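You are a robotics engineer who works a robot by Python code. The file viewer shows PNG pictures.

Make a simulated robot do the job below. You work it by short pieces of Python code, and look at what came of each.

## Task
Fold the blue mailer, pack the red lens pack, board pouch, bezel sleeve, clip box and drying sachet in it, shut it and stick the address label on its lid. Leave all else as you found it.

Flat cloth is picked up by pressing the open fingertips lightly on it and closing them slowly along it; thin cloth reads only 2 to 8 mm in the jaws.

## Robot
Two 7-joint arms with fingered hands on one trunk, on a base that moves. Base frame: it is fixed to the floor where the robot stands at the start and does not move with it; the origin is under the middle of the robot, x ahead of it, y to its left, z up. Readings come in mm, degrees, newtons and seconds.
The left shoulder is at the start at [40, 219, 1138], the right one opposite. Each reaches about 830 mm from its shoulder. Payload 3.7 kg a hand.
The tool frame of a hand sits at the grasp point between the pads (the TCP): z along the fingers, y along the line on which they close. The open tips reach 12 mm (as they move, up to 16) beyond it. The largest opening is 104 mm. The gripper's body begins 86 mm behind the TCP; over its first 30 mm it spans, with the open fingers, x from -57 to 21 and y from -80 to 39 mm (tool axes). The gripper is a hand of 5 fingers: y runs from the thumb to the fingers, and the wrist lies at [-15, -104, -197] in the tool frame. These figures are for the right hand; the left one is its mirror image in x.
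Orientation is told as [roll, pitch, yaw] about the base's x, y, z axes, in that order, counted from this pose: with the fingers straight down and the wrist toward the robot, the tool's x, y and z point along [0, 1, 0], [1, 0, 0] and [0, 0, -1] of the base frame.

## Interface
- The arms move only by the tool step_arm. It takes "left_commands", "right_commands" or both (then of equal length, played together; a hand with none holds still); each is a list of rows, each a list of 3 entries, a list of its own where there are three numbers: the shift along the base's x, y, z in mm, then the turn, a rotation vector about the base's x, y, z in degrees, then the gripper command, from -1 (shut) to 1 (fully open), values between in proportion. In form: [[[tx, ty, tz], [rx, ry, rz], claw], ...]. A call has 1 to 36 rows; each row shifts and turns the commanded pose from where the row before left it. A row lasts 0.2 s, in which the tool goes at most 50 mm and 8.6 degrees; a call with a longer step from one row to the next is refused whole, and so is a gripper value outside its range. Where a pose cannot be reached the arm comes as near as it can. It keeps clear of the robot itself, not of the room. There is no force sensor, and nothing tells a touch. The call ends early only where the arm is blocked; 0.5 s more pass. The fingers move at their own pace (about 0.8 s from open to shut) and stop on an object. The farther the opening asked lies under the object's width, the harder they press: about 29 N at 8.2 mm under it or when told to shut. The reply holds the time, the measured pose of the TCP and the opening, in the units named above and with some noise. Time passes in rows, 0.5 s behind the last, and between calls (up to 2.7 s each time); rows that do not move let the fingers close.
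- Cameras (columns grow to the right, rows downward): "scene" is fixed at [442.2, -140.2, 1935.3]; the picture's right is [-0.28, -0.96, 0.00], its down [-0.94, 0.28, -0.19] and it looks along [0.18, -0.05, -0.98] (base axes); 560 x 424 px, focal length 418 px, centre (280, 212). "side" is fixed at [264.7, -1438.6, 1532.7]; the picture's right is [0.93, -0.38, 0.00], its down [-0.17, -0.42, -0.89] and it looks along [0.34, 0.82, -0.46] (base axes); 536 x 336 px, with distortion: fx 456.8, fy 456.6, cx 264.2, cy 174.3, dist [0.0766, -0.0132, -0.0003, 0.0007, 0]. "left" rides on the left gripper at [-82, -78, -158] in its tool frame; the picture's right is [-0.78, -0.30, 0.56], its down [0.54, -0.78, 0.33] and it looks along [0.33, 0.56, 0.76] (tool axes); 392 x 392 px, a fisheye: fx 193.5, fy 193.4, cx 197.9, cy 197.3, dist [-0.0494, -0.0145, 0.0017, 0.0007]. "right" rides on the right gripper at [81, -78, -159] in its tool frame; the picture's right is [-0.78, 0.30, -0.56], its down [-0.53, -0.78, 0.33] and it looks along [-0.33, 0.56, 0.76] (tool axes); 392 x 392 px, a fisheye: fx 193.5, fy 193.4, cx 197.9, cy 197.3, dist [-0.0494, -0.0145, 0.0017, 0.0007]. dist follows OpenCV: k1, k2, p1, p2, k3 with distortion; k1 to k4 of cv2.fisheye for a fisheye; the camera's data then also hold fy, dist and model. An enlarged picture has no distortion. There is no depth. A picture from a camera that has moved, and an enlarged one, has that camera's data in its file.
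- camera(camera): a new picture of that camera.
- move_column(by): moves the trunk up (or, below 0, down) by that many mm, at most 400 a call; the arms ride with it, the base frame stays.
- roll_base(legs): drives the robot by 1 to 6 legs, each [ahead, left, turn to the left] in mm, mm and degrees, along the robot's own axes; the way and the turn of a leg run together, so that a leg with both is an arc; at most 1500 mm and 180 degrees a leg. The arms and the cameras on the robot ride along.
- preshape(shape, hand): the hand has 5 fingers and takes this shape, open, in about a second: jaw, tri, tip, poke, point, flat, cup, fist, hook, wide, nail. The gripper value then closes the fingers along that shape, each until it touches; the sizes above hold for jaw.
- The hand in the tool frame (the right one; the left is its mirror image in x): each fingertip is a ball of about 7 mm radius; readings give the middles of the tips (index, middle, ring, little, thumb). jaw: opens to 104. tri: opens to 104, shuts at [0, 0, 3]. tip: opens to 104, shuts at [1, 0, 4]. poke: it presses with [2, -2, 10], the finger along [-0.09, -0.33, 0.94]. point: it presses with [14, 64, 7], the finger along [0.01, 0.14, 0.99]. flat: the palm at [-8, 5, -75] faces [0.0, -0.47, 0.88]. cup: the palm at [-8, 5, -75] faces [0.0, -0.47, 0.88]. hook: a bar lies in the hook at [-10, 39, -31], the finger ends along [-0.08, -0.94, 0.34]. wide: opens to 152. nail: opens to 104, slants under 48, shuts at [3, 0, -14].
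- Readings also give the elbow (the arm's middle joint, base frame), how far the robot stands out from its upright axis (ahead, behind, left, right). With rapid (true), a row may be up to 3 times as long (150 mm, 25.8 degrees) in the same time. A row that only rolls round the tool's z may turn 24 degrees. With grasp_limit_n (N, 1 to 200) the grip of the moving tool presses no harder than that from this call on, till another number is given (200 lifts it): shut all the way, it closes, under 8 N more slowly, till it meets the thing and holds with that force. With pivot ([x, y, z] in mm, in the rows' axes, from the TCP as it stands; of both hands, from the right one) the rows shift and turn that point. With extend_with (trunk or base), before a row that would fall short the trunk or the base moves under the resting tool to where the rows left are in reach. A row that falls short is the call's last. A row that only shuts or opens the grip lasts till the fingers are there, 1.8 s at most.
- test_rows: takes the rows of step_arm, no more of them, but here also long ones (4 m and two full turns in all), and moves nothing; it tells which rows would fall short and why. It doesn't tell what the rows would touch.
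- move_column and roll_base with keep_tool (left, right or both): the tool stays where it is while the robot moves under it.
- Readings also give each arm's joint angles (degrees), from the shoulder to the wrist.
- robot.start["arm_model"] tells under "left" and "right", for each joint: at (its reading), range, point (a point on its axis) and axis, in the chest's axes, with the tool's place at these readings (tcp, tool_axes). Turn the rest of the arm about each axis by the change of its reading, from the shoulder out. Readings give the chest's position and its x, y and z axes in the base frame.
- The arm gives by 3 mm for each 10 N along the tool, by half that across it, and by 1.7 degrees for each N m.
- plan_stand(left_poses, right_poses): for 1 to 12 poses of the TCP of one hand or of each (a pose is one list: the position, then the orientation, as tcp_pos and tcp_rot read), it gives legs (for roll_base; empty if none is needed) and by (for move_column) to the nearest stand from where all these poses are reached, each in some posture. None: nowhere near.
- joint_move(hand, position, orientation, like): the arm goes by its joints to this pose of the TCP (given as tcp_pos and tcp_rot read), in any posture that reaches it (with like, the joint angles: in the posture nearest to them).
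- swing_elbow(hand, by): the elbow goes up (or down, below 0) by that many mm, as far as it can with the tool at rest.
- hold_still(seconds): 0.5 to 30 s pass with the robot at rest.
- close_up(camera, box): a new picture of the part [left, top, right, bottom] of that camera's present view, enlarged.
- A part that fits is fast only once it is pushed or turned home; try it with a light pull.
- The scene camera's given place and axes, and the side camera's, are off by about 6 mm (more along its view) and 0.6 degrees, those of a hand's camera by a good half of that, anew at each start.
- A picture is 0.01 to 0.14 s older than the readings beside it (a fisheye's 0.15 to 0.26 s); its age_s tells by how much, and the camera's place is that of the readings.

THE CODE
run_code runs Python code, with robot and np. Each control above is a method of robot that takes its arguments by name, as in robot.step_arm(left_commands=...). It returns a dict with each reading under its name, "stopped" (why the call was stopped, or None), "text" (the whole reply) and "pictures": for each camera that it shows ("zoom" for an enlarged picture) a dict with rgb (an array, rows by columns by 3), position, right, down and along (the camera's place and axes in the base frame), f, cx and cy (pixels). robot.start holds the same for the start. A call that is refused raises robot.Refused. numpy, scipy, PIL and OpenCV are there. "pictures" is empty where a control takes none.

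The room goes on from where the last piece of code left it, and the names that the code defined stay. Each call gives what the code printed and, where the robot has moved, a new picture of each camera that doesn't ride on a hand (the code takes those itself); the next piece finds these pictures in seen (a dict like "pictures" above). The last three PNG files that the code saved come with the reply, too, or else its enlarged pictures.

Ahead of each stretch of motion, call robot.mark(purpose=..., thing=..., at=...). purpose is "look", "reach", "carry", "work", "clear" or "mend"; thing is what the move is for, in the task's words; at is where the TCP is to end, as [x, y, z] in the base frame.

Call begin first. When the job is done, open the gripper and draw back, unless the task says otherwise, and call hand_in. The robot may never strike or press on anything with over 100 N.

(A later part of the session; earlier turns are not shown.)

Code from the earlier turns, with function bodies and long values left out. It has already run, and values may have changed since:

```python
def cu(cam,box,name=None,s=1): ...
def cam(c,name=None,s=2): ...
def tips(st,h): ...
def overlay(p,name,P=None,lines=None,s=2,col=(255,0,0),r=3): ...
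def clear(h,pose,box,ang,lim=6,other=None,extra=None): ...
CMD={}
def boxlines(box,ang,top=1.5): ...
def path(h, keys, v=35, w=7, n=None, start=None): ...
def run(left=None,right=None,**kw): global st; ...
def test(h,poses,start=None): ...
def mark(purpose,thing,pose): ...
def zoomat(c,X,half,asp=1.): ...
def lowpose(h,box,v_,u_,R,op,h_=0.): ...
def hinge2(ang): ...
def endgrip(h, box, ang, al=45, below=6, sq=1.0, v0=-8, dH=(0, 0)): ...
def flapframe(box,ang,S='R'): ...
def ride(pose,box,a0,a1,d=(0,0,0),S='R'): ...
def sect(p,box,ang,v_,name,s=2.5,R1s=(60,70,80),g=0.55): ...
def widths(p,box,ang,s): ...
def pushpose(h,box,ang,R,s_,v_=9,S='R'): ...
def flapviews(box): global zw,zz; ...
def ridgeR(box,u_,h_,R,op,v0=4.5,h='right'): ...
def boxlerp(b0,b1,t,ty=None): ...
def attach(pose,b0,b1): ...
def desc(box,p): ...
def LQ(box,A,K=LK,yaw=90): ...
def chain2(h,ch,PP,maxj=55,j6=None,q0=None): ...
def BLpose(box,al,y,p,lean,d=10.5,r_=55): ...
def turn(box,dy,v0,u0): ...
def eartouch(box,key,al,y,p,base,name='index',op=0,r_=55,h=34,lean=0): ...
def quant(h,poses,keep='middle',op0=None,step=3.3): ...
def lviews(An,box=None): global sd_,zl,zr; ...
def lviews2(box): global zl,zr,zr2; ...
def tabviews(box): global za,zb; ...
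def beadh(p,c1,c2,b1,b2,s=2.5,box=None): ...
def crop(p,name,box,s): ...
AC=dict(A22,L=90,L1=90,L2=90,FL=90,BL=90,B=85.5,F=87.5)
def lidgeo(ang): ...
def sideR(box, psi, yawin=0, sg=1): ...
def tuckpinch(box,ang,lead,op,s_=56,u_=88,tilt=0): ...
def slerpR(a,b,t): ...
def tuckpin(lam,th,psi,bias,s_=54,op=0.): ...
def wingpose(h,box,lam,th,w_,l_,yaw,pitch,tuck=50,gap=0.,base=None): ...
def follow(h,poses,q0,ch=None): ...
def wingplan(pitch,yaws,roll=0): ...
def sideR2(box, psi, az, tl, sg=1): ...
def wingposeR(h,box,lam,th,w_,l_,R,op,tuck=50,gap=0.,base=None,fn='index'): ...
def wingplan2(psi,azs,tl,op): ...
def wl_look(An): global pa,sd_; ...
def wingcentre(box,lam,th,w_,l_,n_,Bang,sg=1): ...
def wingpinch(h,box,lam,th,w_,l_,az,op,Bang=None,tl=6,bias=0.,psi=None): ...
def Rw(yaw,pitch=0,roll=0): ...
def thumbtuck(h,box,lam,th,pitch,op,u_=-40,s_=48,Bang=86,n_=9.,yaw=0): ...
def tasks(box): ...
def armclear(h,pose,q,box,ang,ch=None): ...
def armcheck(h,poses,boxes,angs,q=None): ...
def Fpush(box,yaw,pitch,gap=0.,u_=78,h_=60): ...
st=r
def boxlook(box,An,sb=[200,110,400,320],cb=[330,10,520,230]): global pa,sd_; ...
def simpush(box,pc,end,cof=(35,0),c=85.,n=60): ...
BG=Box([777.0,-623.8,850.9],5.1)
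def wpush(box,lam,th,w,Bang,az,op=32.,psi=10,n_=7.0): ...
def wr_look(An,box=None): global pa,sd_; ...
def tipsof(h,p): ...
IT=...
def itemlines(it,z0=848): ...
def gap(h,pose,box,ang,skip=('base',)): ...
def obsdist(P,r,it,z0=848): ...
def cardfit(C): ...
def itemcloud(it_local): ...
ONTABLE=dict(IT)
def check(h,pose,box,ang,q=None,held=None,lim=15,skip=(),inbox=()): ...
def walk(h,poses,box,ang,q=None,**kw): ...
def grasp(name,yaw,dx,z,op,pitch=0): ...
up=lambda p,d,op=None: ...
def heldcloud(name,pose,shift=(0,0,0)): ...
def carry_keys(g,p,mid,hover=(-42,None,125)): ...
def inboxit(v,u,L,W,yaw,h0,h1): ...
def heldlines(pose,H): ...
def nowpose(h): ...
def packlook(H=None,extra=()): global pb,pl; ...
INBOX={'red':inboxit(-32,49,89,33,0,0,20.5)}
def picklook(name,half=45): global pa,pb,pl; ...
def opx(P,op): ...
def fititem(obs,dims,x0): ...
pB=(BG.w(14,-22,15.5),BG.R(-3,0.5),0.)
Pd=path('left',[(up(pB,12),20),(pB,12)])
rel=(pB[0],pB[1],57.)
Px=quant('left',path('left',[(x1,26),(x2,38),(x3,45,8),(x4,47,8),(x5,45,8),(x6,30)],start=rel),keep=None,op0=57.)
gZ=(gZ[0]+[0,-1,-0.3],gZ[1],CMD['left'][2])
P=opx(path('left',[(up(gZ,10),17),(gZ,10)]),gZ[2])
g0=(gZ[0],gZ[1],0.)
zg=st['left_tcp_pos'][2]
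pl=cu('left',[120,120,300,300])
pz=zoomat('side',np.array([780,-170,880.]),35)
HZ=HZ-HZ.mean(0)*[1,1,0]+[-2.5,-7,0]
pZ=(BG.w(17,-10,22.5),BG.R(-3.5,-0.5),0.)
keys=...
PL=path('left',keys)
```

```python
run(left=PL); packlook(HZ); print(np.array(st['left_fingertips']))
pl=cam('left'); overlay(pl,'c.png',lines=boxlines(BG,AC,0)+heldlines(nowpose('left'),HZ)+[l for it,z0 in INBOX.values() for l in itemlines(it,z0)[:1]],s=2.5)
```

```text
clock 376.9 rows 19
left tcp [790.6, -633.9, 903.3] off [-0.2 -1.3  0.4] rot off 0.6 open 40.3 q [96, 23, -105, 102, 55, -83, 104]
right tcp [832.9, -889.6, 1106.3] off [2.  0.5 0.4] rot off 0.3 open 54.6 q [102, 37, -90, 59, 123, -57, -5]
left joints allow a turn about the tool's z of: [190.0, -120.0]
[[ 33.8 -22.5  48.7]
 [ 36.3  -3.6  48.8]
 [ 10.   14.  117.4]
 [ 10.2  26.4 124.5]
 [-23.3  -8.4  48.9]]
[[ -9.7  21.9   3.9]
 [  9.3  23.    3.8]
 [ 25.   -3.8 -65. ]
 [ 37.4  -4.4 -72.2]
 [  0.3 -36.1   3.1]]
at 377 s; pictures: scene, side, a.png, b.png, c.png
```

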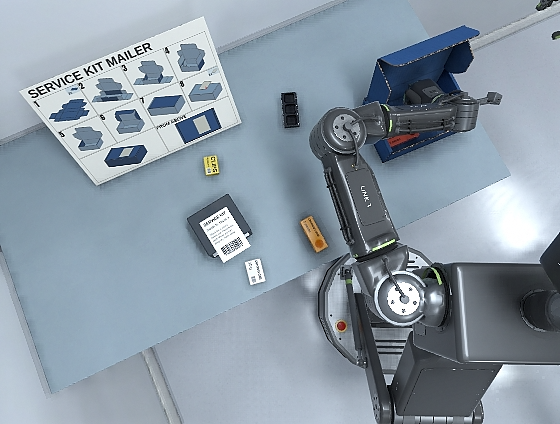

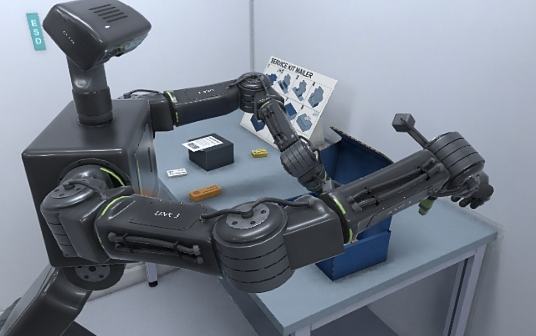

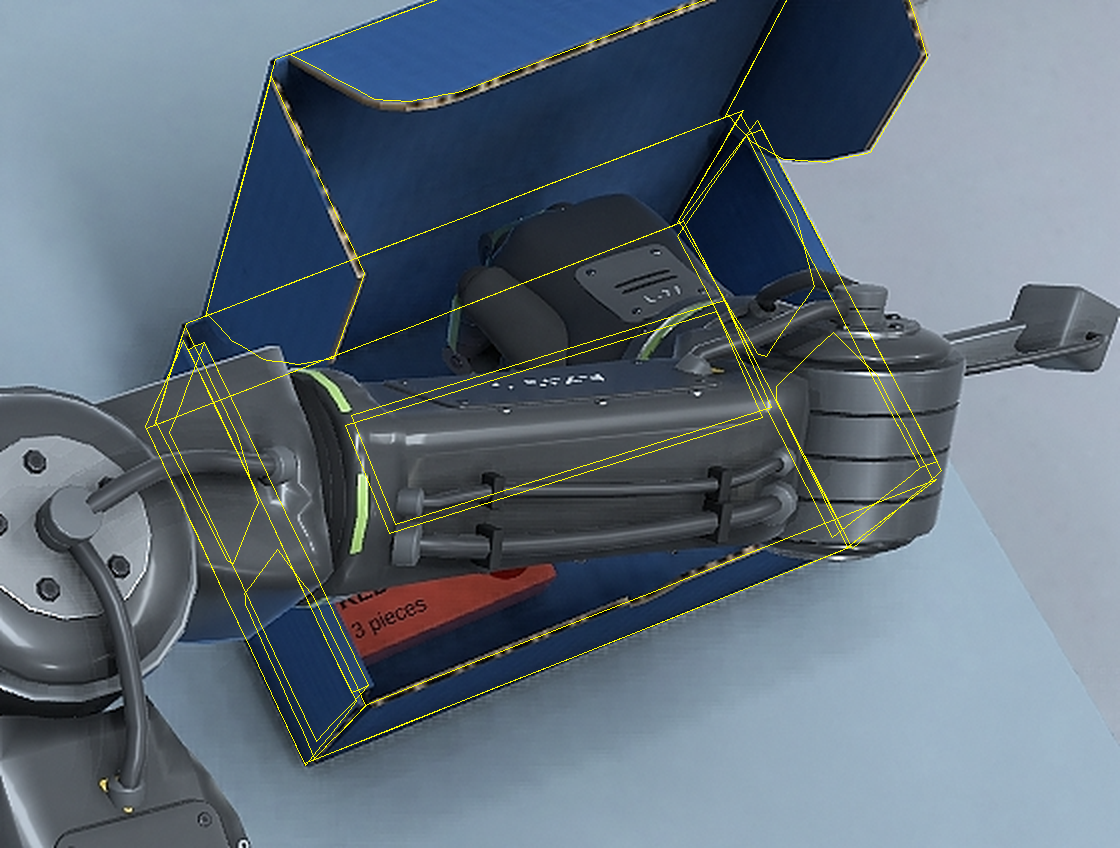

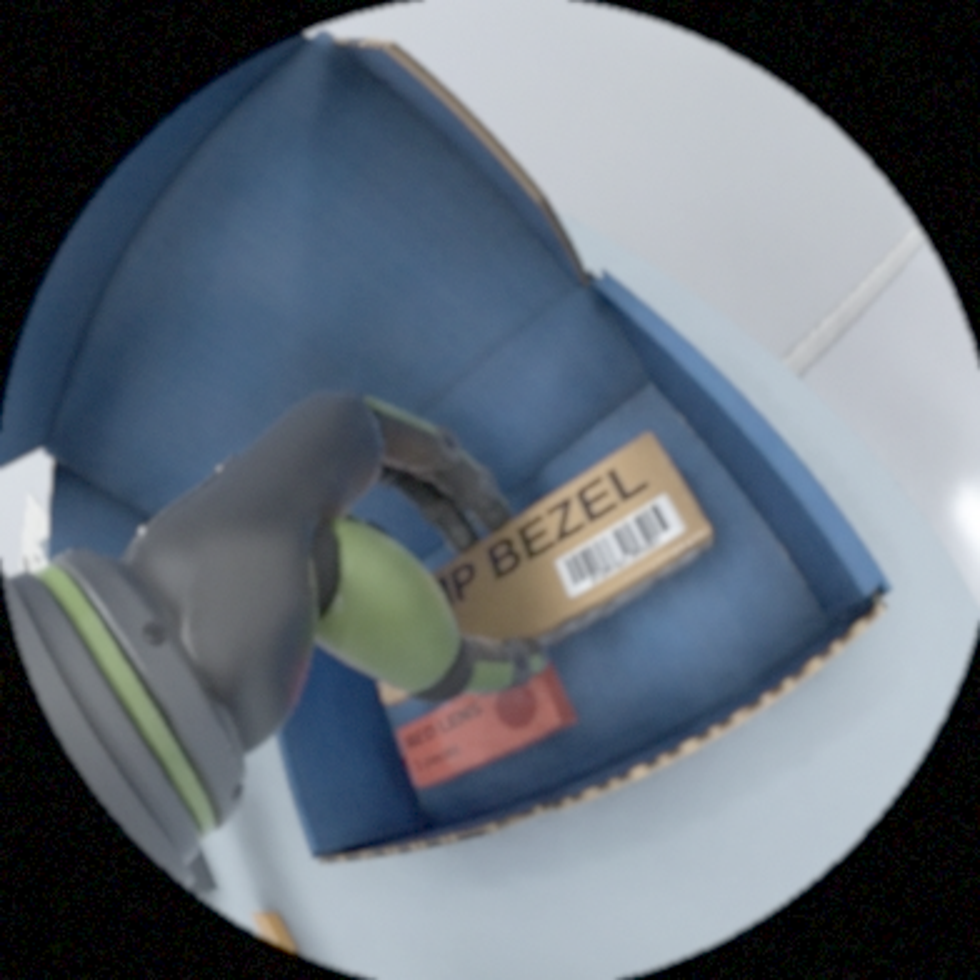

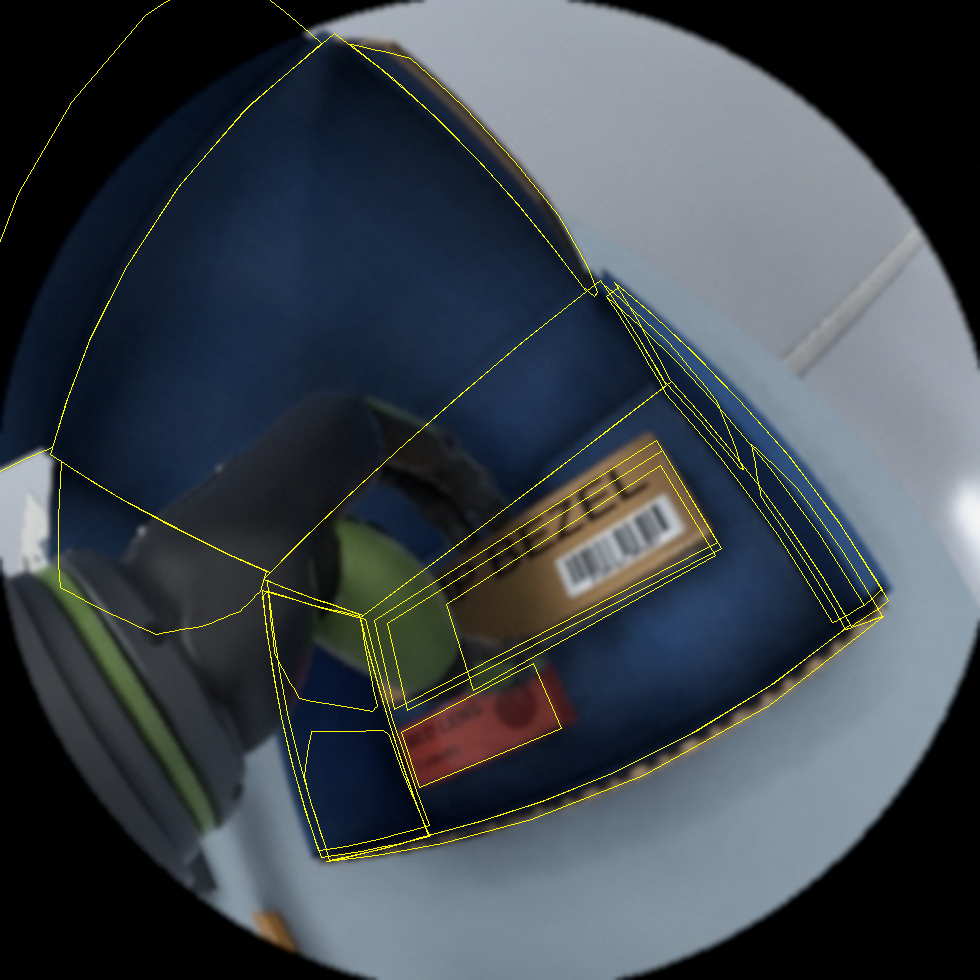

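```python
Pd=path('left',[(up(pZ,12),20),(pZ,12)])
rel=(pZ[0],pZ[1],52.)
INBOX['bezel']=inboxit(13,-12,157,47.5,-3.5,9,17.5)
gC=grasp('clips',-8,0,862.,68.,pitch=-1); gC=(gC[0]+[0,-3,0],gC[1],gC[2])
x1=(BG.w(12,-10,50),pZ[1],52.); x2=(BG.w(-24,2,114),BG.R(-8,0),52.); x3=(BG.w(-50,130,132),BG.R(-14,0),56.)
x4=(np.array([765,-310,975.]),Rw(-8,0),64.); x5=(gC[0]+[-6,-34,84],gC[1],68.); x6=up(gC,30)
Px=quant('left',path('left',[(x1,26),(x2,38),(x3,45,8),(x4,48,8),(x5,46,8),(x6,32)],start=rel),keep=None,op0=52.)
q=walk('left',Pd+[rel]+Px+[gC],BG,AC,lim=25,inbox=INBOX)
test('left',Pd+[rel]+Px+[gC])
```

```text
[795, -632, 885] 0 [93, 23, -106, 99, 53, -82, 103] 33 base:middleN 20 | B:middle 19 | lid:middle 21 | red:thumb 22 | board:middleN 11 | bezel:middleN 2 | table:middleN 22
[795, -632, 873] 0 [92, 23, -106, 99, 51, -81, 104] 34 base:middleN 8 | B:middle 18 | lid:middle 21 | red:thumb 18 | board:middleN -1 | bezel:index -6 | table:middleN 11
[795, -632, 873] 52 [92, 23, -106, 99, 51, -81, 104] 34 base:middleN 9 | B:middle 5 | lid:middle 11 | red:thumb 4 | board:thumb 4 | bezel:thumb -2 | table:middleN 12
[791, -633, 895] 52 [94, 23, -105, 100, 54, -83, 103] 32 B:middle 11 | lid:middle 11 | red:thumbN 16 | board:middleN 24 | bezel:middle 18
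[780, -631, 925] 52 [98, 24, -104, 104, 58, -85, 103] 30 
[760, -627, 957] 52 [103, 25, -103, 109, 62, -86, 102] 29 
[745, -615, 970] 52 [106, 28, -104, 113, 64, -85, 102] 30 
[730, -580, 977] 52 [111, 34, -107, 122, 65, -83, 102] 22 WL:little 24
[719, -533, 982] 52 [109, 45, -104, 130, 63, -85, 97] 14 WL:middle 17
[716, -491, 983] 56 [105, 55, -99, 135, 62, -86, 91] 9 
[722, -450, 982] 56 [113, 63, -108, 137, 62, -80, 86] 7 
[734, -409, 981] 60 [107, 73, -100, 136, 62, -80, 75] 8 
[748, -368, 979] 60 [87, 81, -80, 134, 62, -79, 64] 10 
[761, -327, 976] 63 [121, 88, -115, 130, 64, -72, 57] 14 
[770, -286, 973] 63 [137, 95, -130, 127, 66, -71, 46] 17 
[780, -241, 970] 63 [135, 100, -125, 121, 68, -70, 35] 22 
[789, -196, 966] 63 [136, 105, -124, 115, 70, -70, 24] 23 
[797, -155, 960] 67 [139, 108, -125, 109, 72, -70, 14] 22 
[803, -120, 952] 67 [145, 110, -128, 103, 73, -71, 6] 19 
[807, -97, 943] 67 [140, 110, -125, 98, 76, -67, 1] 22 
[810, -79, 921] 67 [138, 110, -127, 94, 77, -62, -2] 20 
[812, -68, 892] 67 [138, 110, -131, 91, 78, -57, -5] 16 clips:thumb 21
[812, -68, 862] 68 [140, 111, -137, 89, 78, -53, -6] 10 clips:thumb 7 | table:middleN 1
every row is in reach
left fingertips at the last pose, as now bent (base frame): [[833.0, -79.0, 859.0], [835.0, -62.0, 859.0], [810.0, -42.0, 928.0], [811.0, -30.0, 933.0], [776.0, -62.0, 859.0]]
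at 377 s; pictures: scene, side
```

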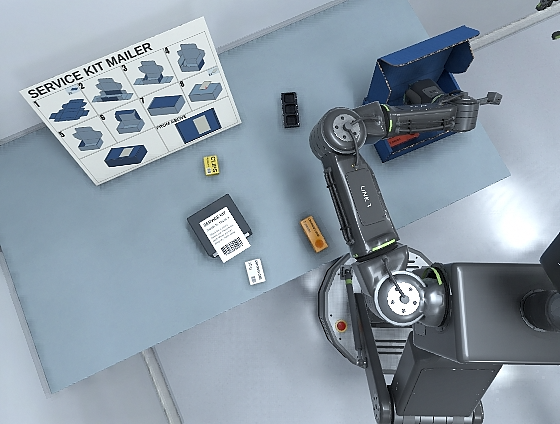

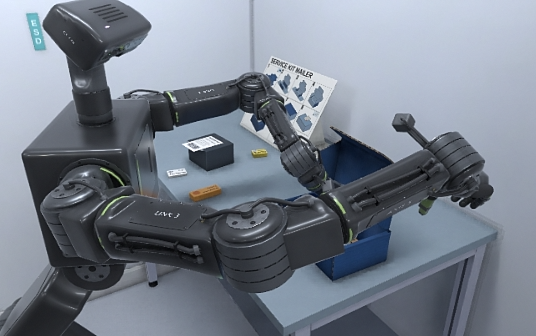

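```python
mark('carry','bezel sleeve',pZ)
if run(left=Pd+[rel]):
    mark('reach','clip box',gC)
    run(left=Px)
picklook('clips',35)
```

```text
clock 379.3 rows 3
left tcp [794.4, -630.9, 873.6] off [-0.4  1.3  0.2] rot off 0.3 open 52.1 q [93, 23, -106, 100, 52, -82, 104]
right tcp [832.9, -889.6, 1106.5] off [2.  0.5 0.6] rot off 0.2 open 54.6 q [103, 37, -90, 58, 123, -58, -5]
left joints allow a turn about the tool's z of: [180.0, -120.0]
clock 384.3 rows 19
left tcp [812.4, -67.6, 893.1] off [0.2 0.5 1.1] rot off 0.4 open 68.0 q [103, 104, -107, 91, 89, -48, -4]
right tcp [832.9, -887.0, 1106.1] off [2.  3.1 0.2] rot off 0.3 open 54.6 q [103, 36, -90, 57, 124, -58, -5]
left joints allow a turn about the tool's z of: [100.0, -190.0]
[[850.1 -81.7 889.4]
 [853.6 -64.8 889.4]
 [807.9 -41.8 947.7]
 [808.8 -30.5 954.4]
 [772.1 -61.8 889.4]]
at 384 s; pictures: scene, side, a.png, b.png, c.png
```

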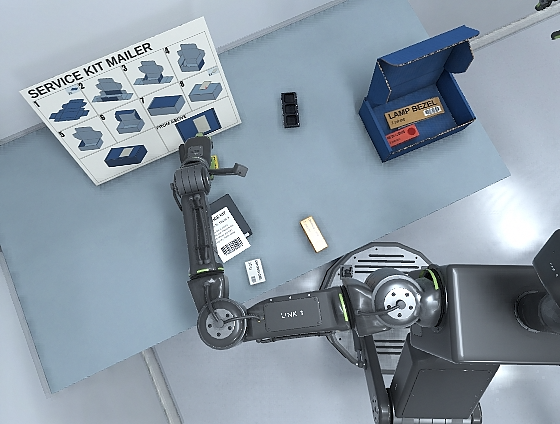

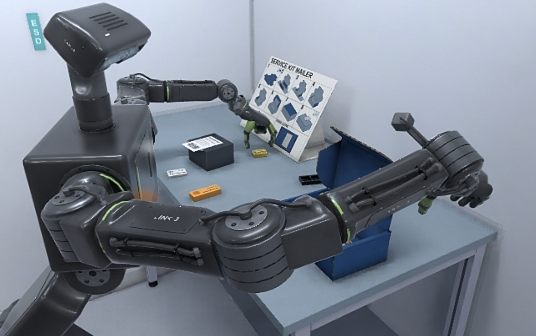

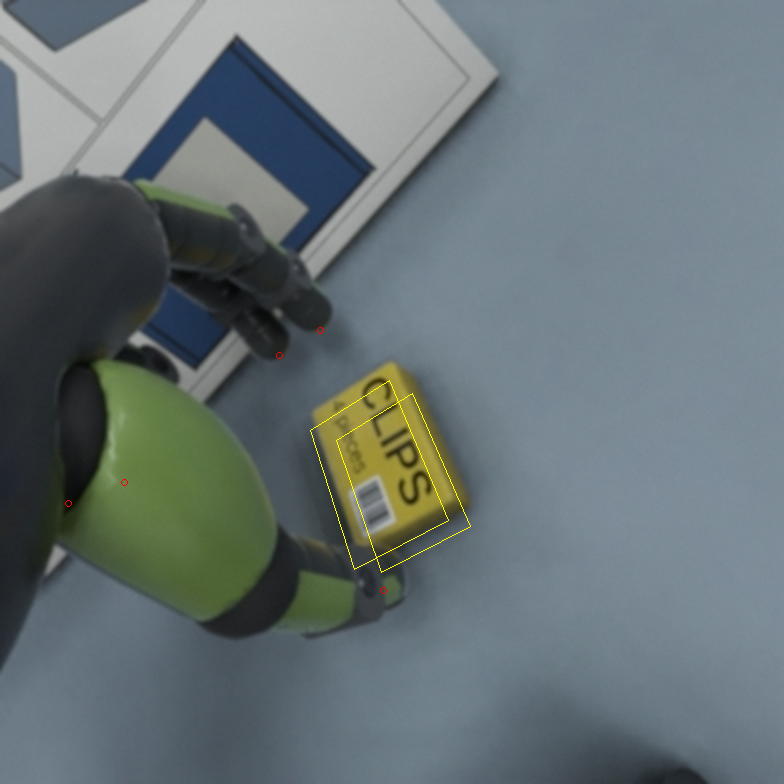

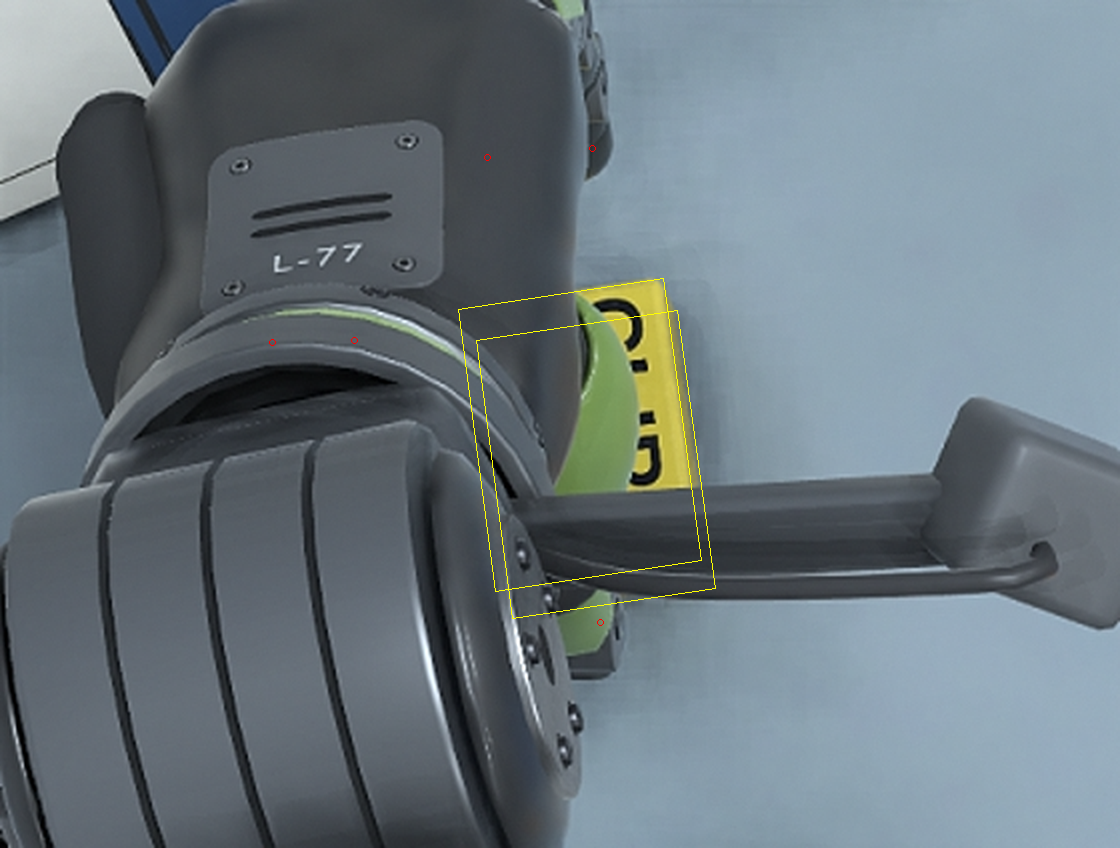

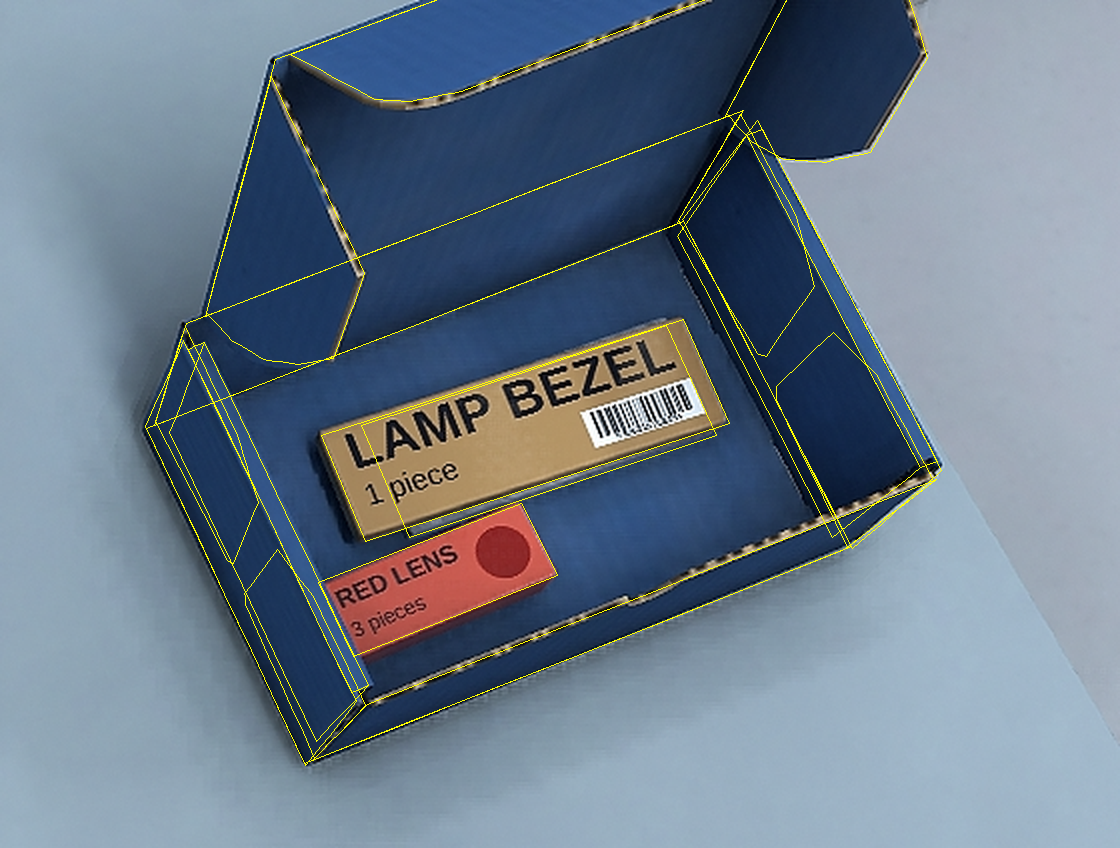

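```python
gC=(gC[0]+[1,-1,0],gC[1],CMD['left'][2])
P=opx(path('left',[(up(gC,12),19),(gC,12)]),gC[2])
g0=(gC[0],gC[1],0.)
run(left=P+[g0],grasp_limit_n=10)
print(tips(st,'left').round(1),np.array(st['left_fingertips'])); zg=st['left_tcp_pos'][2]
HC=heldcloud('clips',(np.r_[gC[0][:2],zg],gC[1],0),(1,-4,0)); ONTABLE.pop('clips',None)
pl=cu('left',[120,120,300,300]); overlay(pl,'a.png',P=tips(st,'left'),lines=heldlines(nowpose('left'),HC),s=2)
pC=(BG.w(13,-50,32.5),BG.R(-3.5,-1),0.)
keys=[(up(g0,28),18),((g0[0]+[-8,-40,86],g0[1],0.),38),((np.array([765,-310,975.]),Rw(-6,0),0.),47,7),((BG.w(-50,130,132),BG.R(-10,0),0.),46,7),((BG.w(-42,-10,124),BG.R(-5,0),0.),42,7),((BG.w(-14,-46,104),pC[1],0.),34),((BG.w(10,-50,60),pC[1],0.),28)]
PL=path('left',keys)
q=walk('left',opx(PL+[pC],48.)+[(pC[0],pC[1],58.)],BG,AC,held=HC,lim=25,inbox=INBOX)
print(clear('left',pC,BG,AC,other=CMD['right']))
test('left',PL+[pC])
```

```text
clock 386.8 rows 3
left tcp [812.3, -67.4, 862.4] off [-0.9  1.7  0.4] rot off 0.4 open 43.5 q [101, 103, -111, 90, 90, -41, -4]
right tcp [832.9, -886.9, 1106.1] off [2.  3.2 0.2] rot off 0.3 open 54.6 q [103, 36, -90, 57, 124, -58, -5]
left joints allow a turn about the tool's z of: [90.0, -190.0]
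[[839.5 -80.6 858.4]
 [841.6 -63.2 858.7]
 [808.5 -41.6 922.5]
 [808.  -30.3 927.9]
 [780.6 -61.9 859.1]] [[ -9.1  28.8   4.4]
 [  8.4  28.3   4.1]
 [ 24.8  -6.6 -60.3]
 [ 35.9  -8.7 -65.8]
 [  0.9 -32.2   2.8]]
[813, -69, 876] 48 [110, 104, -115, 91, 87, -46, -3] 32 table:ITEM 14
[813, -70, 896] 48 [106, 104, -109, 92, 87, -49, -2] 38 
[810, -87, 928] 48 [105, 104, -102, 96, 85, -55, 2] 43 
[804, -113, 949] 48 [109, 105, -101, 101, 82, -60, 8] 42 
[798, -145, 958] 48 [118, 104, -108, 107, 77, -65, 15] 37 
[790, -186, 964] 48 [108, 102, -99, 114, 75, -65, 25] 30 
[782, -231, 969] 48 [91, 98, -84, 120, 72, -65, 37] 24 
[772, -276, 973] 48 [128, 94, -118, 126, 67, -73, 46] 18 
[763, -318, 976] 48 [137, 87, -129, 130, 66, -74, 57] 14 
[751, -358, 978] 48 [133, 79, -126, 133, 66, -74, 68] 11 
[737, -398, 980] 48 [131, 71, -125, 135, 66, -75, 79] 9 
[725, -438, 982] 48 [130, 61, -124, 136, 67, -76, 89] 8 
[717, -477, 983] 48 [129, 51, -123, 135, 69, -75, 98] 9 
[716, -516, 983] 48 [129, 41, -123, 131, 71, -74, 104] 13 WL:middle 19
[719, -556, 982] 48 [129, 31, -123, 125, 74, -72, 109] 19 WL:ring 23
[725, -595, 979] 48 [129, 22, -124, 118, 77, -70, 112] 23 
[733, -628, 976] 48 [124, 17, -120, 111, 78, -73, 111] 27 
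[747, -655, 969] 48 [120, 14, -118, 104, 77, -75, 110] 29 
[767, -671, 955] 48 [116, 11, -118, 98, 75, -74, 109] 29 
[781, -672, 936] 48 [113, 11, -119, 96, 73, -73, 108] 28 
[791, -673, 911] 48 [110, 10, -120, 93, 70, -71, 108] 27 B:middle 20 | lid:middle 17
[794, -672, 883] 48 [106, 10, -121, 92, 66, -70, 110] 26 base:ITEM 18 | B:middle 11 | lid:middle 12 | board:ITEM 9 | bezel:ITEM 1 | table:ITEM 21
[794, -672, 883] 58 [106, 10, -121, 92, 66, -70, 110] 26 base:ITEM 18 | B:middle 9 | lid:middle 9 | board:ITEM 9 | bezel:ITEM 1 | table:ITEM 21
[]
every row is in reach
left fingertips at the last pose, as now bent (base frame): [[823.0, -680.0, 881.0], [822.0, -662.0, 881.0], [785.0, -647.0, 944.0], [784.0, -636.0, 950.0], [762.0, -673.0, 881.0]]
at 387 s; pictures: scene, side, a.png
```

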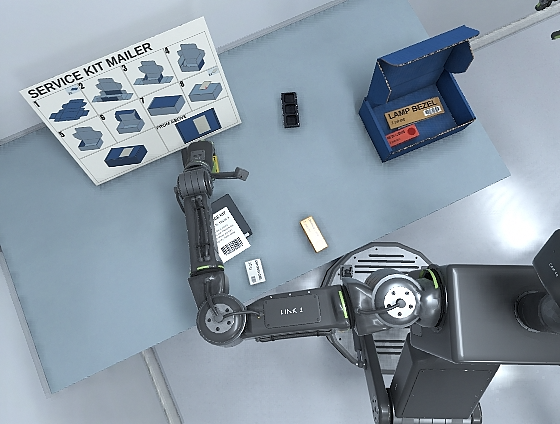

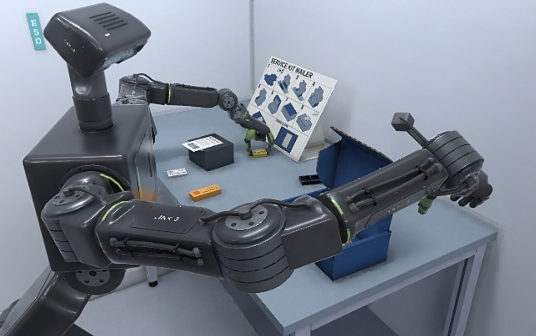

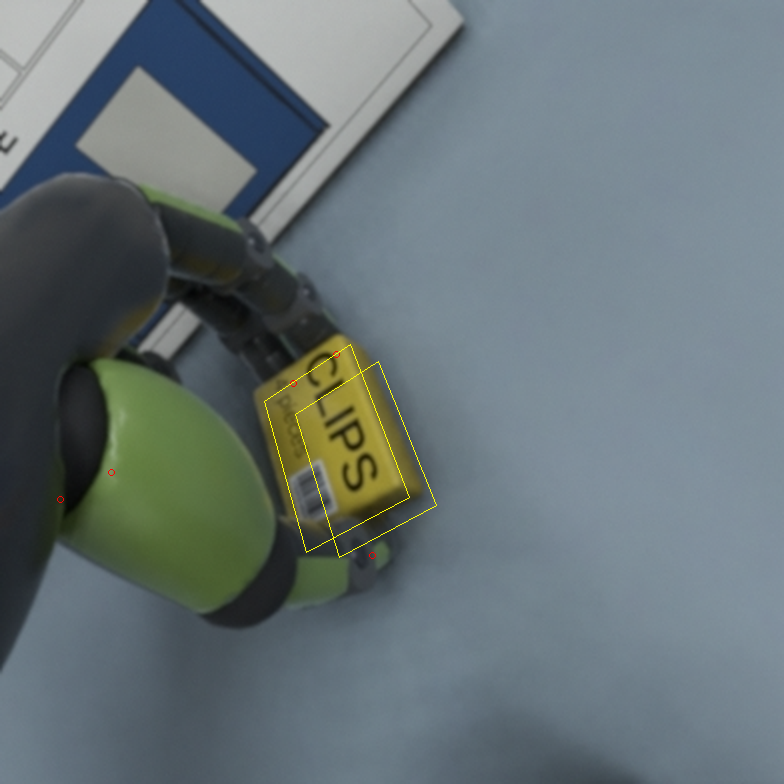

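```python
mark('carry','clip box',pC)
run(left=PL); packlook(HC); print(np.array(st['left_fingertips']))
Pd=path('left',[(up(pC,11),18),(pC,11)])
rel=(pC[0],pC[1],57.)
gG=grasp('gel',-92,9,859.5,56.,pitch=-1); gG=(gG[0]+[0,-4,0],gG[1],gG[2]); print(gG[0])
x1=(BG.w(9,-50,62),pC[1],57.); x2=(BG.w(-24,-36,118),BG.R(-8,0),57.); x3=(BG.w(-56,120,132),BG.R(-28,0),57.)
x4=(np.array([665,-330,975.]),Rw(-62,0),57.); x5=(np.array([545,-170,962.]),Rw(-88,-1),57.); x55=(gG[0]+[-2,-8,70],gG[1],57.); x6=up(gG,28,57.)
Px=quant('left',path('left',[(x1,26),(x2,38),(x3,45,8),(x4,47,8),(x5,46,8),(x55,36),(x6,26)],start=rel),keep=None,op0=57.)
INB2=dict(INBOX,clips=inboxit(12,-50,34.5,49.5,-3.5,17.5,34))
q=walk('left',Pd+[rel]+Px+[gG],BG,AC,lim=25,inbox=INB2)
test('left',Pd+[rel]+Px+[gG])
```

```text
clock 392.1 rows 21
left tcp [792.4, -672.0, 912.6] off [1.  0.7 1.7] rot off 0.4 open 43.4 q [94, 17, -100, 95, 55, -86, 101]
right tcp [831.7, -889.6, 1105.5] off [ 0.8  0.5 -0.4] rot off 0.4 open 54.6 q [103, 37, -89, 58, 123, -58, -5]
left joints allow a turn about the tool's z of: [160.0, -100.0]
[[ 39.3 -60.3  57.8]
 [ 39.9 -42.8  58. ]
 [  6.9 -22.4 126.3]
 [  7.3 -12.2 133. ]
 [-21.  -46.4  58.4]]
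[[ -9.1  28.8   4.4]
 [  8.4  28.3   4.1]
 [ 26.3  -4.9 -64.8]
 [ 36.5  -5.  -71.6]
 [  0.9 -32.2   2.8]]
[ 499.8 -101.6  859.5]
[794, -672, 894] 0 [93, 16, -102, 93, 54, -85, 101] 30 B:middle 25 | lid:middle 25 | board:middleN 20 | bezel:middleN 11 | clips:middleN -5
[794, -672, 883] 0 [92, 16, -102, 93, 53, -84, 102] 31 base:middleN 18 | B:middle 24 | board:middleN 9 | bezel:middleN 1 | clips:index -13 | table:middleN 21
[794, -672, 883] 57 [92, 16, -102, 93, 53, -84, 102] 31 base:middleN 19 | B:middle 9 | lid:middle 10 | board:thumb 14 | bezel:thumb 7 | clips:thumb 2 | table:middleN 22
[792, -673, 906] 57 [94, 17, -101, 94, 55, -86, 101] 29 B:middle 16 | lid:middle 14 | clips:middle 12
[781, -671, 936] 57 [98, 17, -100, 97, 59, -87, 101] 28 
[760, -664, 966] 57 [103, 19, -99, 102, 64, -88, 100] 27 
[746, -647, 974] 57 [105, 23, -101, 108, 65, -86, 99] 29 
[734, -609, 978] 57 [110, 31, -104, 117, 66, -82, 97] 27 
[723, -562, 982] 57 [109, 42, -102, 126, 65, -81, 89] 18 WL:little 18
[713, -517, 983] 57 [107, 54, -98, 133, 64, -78, 79] 11 WL:middle 21
[704, -482, 983] 57 [100, 64, -91, 137, 66, -76, 66] 7 
[696, -449, 982] 57 [111, 74, -102, 139, 71, -67, 52] 5 
[689, -416, 980] 57 [91, 84, -81, 138, 78, -65, 33] 6 
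[682, -384, 978] 57 [57, 93, -48, 136, 89, -59, 14] 8 
[673, -352, 976] 57 [45, 104, -42, 134, 104, -49, -7] 10 
[661, -320, 974] 57 [54, 109, -54, 131, 116, -50, -27] 13 
[640, -285, 973] 57 [58, 116, -61, 129, 126, -53, -47] 15 
[614, -251, 971] 57 [60, 122, -66, 127, 135, -58, -64] 17 
[585, -217, 968] 57 [60, 128, -71, 125, 140, -64, -79] 19 
[558, -186, 964] 57 [60, 133, -75, 122, 143, -69, -92] 14 
[535, -158, 959] 57 [58, 136, -78, 119, 145, -73, -102] 11 
[512, -130, 948] 57 [56, 138, -83, 116, 146, -75, -112] 9 
[498, -111, 932] 57 [54, 138, -87, 113, 146, -74, -119] 9 
[498, -104, 913] 57 [53, 136, -91, 111, 147, -72, -122] 11 
[500, -102, 888] 57 [52, 133, -94, 110, 147, -68, -125] 14 label:little 24 | gel:thumb 22
[500, -102, 860] 56 [51, 130, -98, 109, 147, -64, -128] 17 label:little 18 | gel:thumb 4 | table:middleN -2
every row is in reach
left fingertips at the last pose, as now bent (base frame): [[490.0, -129.0, 857.0], [508.0, -129.0, 857.0], [526.0, -96.0, 925.0], [537.0, -96.0, 931.0], [501.0, -69.0, 857.0]]
at 392 s; pictures: scene, side, a.png, b.png
```

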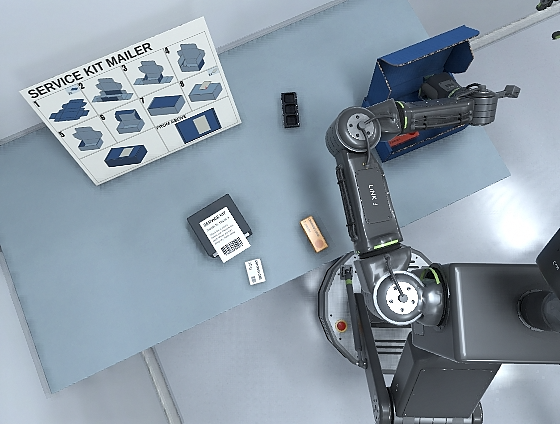

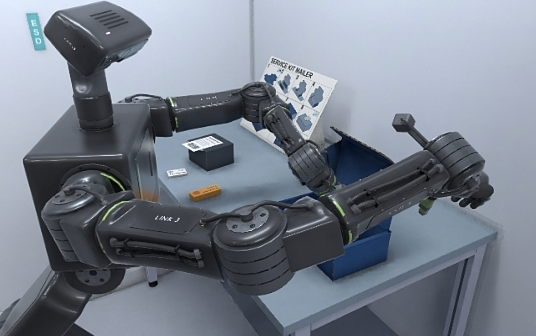

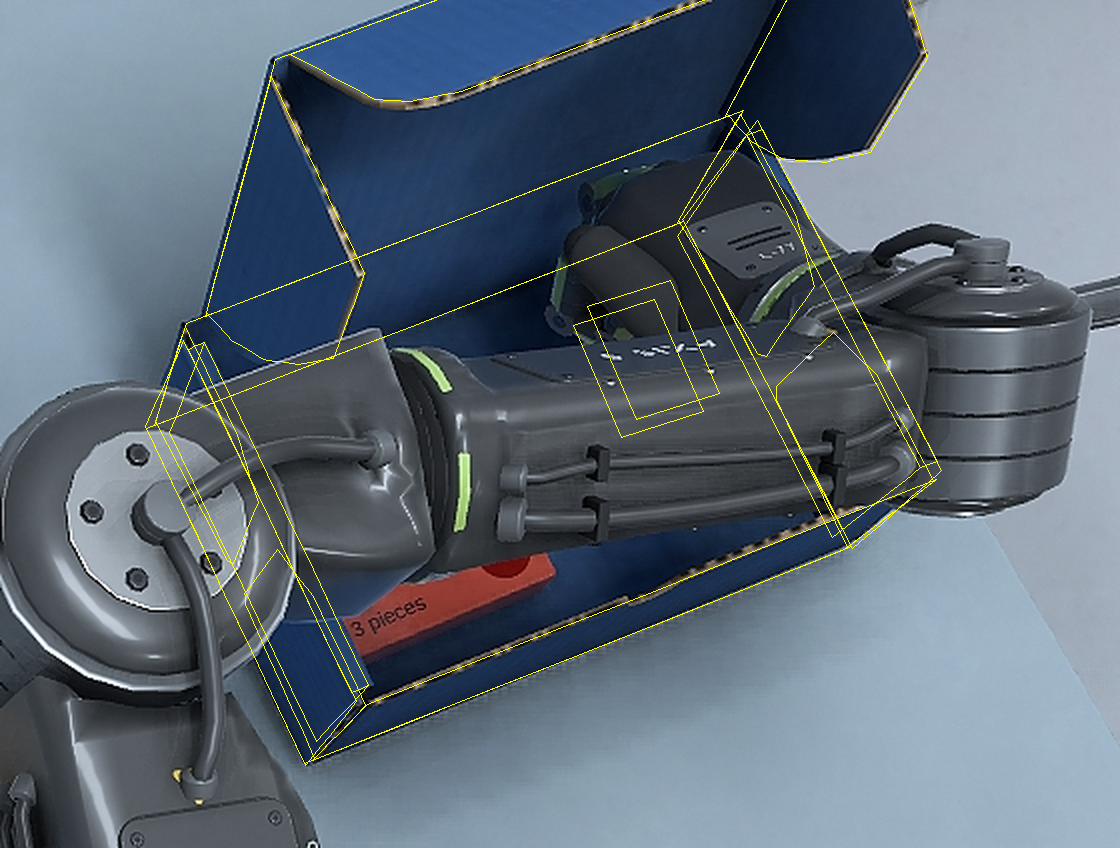

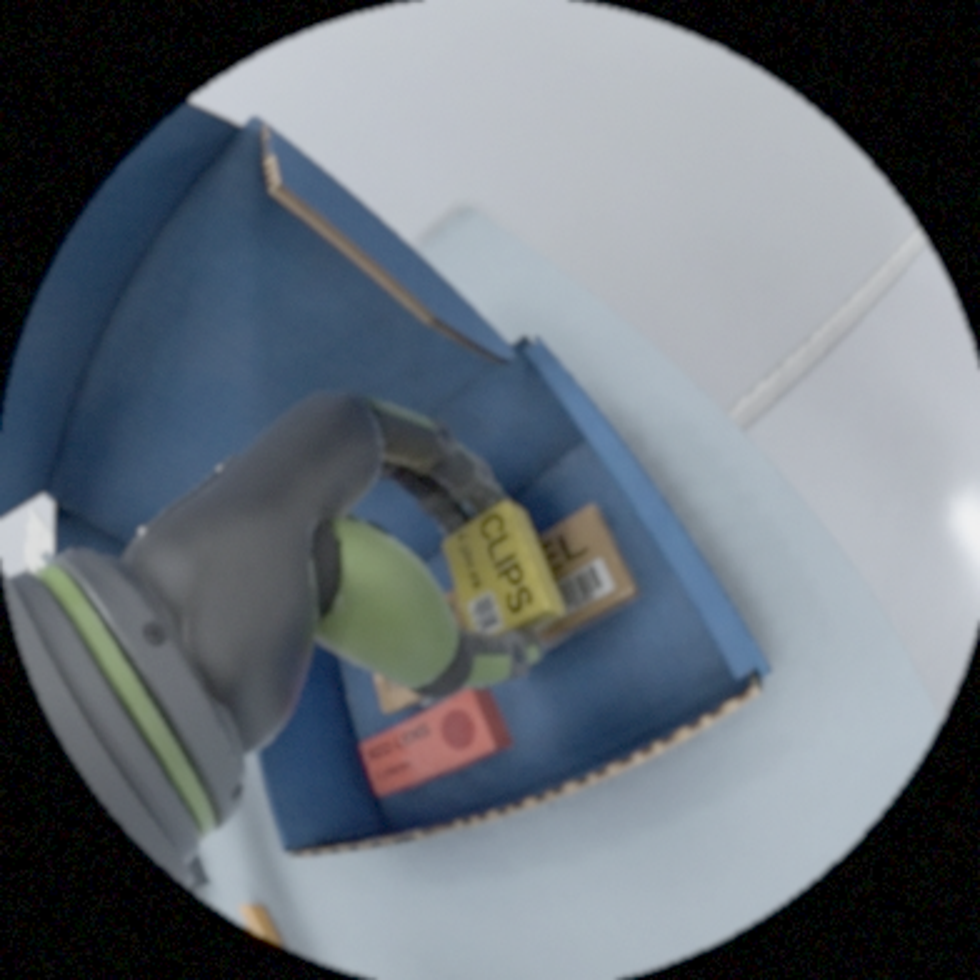

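```python
pC=up(pC,-1.5); Pd=path('left',[(up(pC,11),18),(pC,11)]); rel=(pC[0],pC[1],57.)
mark('carry','clip box',pC)
INBOX=INB2
if run(left=Pd+[rel]):
    mark('reach','drying sachet',gG)
    run(left=Px)
picklook('gel',35)
pz=zoomat('side',np.array([520,-100,890.]),35); overlay(pz,'b.png',P=tips(st,'left'),lines=itemlines(IT['gel']),s=2)
```

```text
clock 394.0 rows 4
left tcp [794.3, -671.5, 884.1] off [-0.1  0.9  2.2] rot off 0.3 open 57.8 q [91, 17, -102, 94, 52, -84, 102]
right tcp [831.7, -889.5, 1105.6] off [ 0.8  0.6 -0.3] rot off 0.3 open 54.6 q [103, 37, -89, 58, 123, -58, -5]
left joints allow a turn about the tool's z of: [160.0, -100.0]
clock 399.5 rows 22
left tcp [499.7, -101.8, 888.5] off [-0.1 -0.2  1. ] rot off 0.2 open 57.8 q [99, 138, -100, 110, 120, -95, -100]
right tcp [832.2, -886.8, 1106.2] off [1.3 3.3 0.3] rot off 0.4 open 54.6 q [103, 36, -90, 57, 124, -58, -5]
left joints allow a turn about the tool's z of: [110.0, -50.0]
[[ 489.8 -136.6  885.7]
 [ 508.1 -138.3  885.4]
 [ 524.6  -95.3  943.8]
 [ 535.7  -93.9  950.3]
 [ 501.8  -64.9  885.5]]
at 400 s; pictures: scene, side, a.png, c.png, b.png
```

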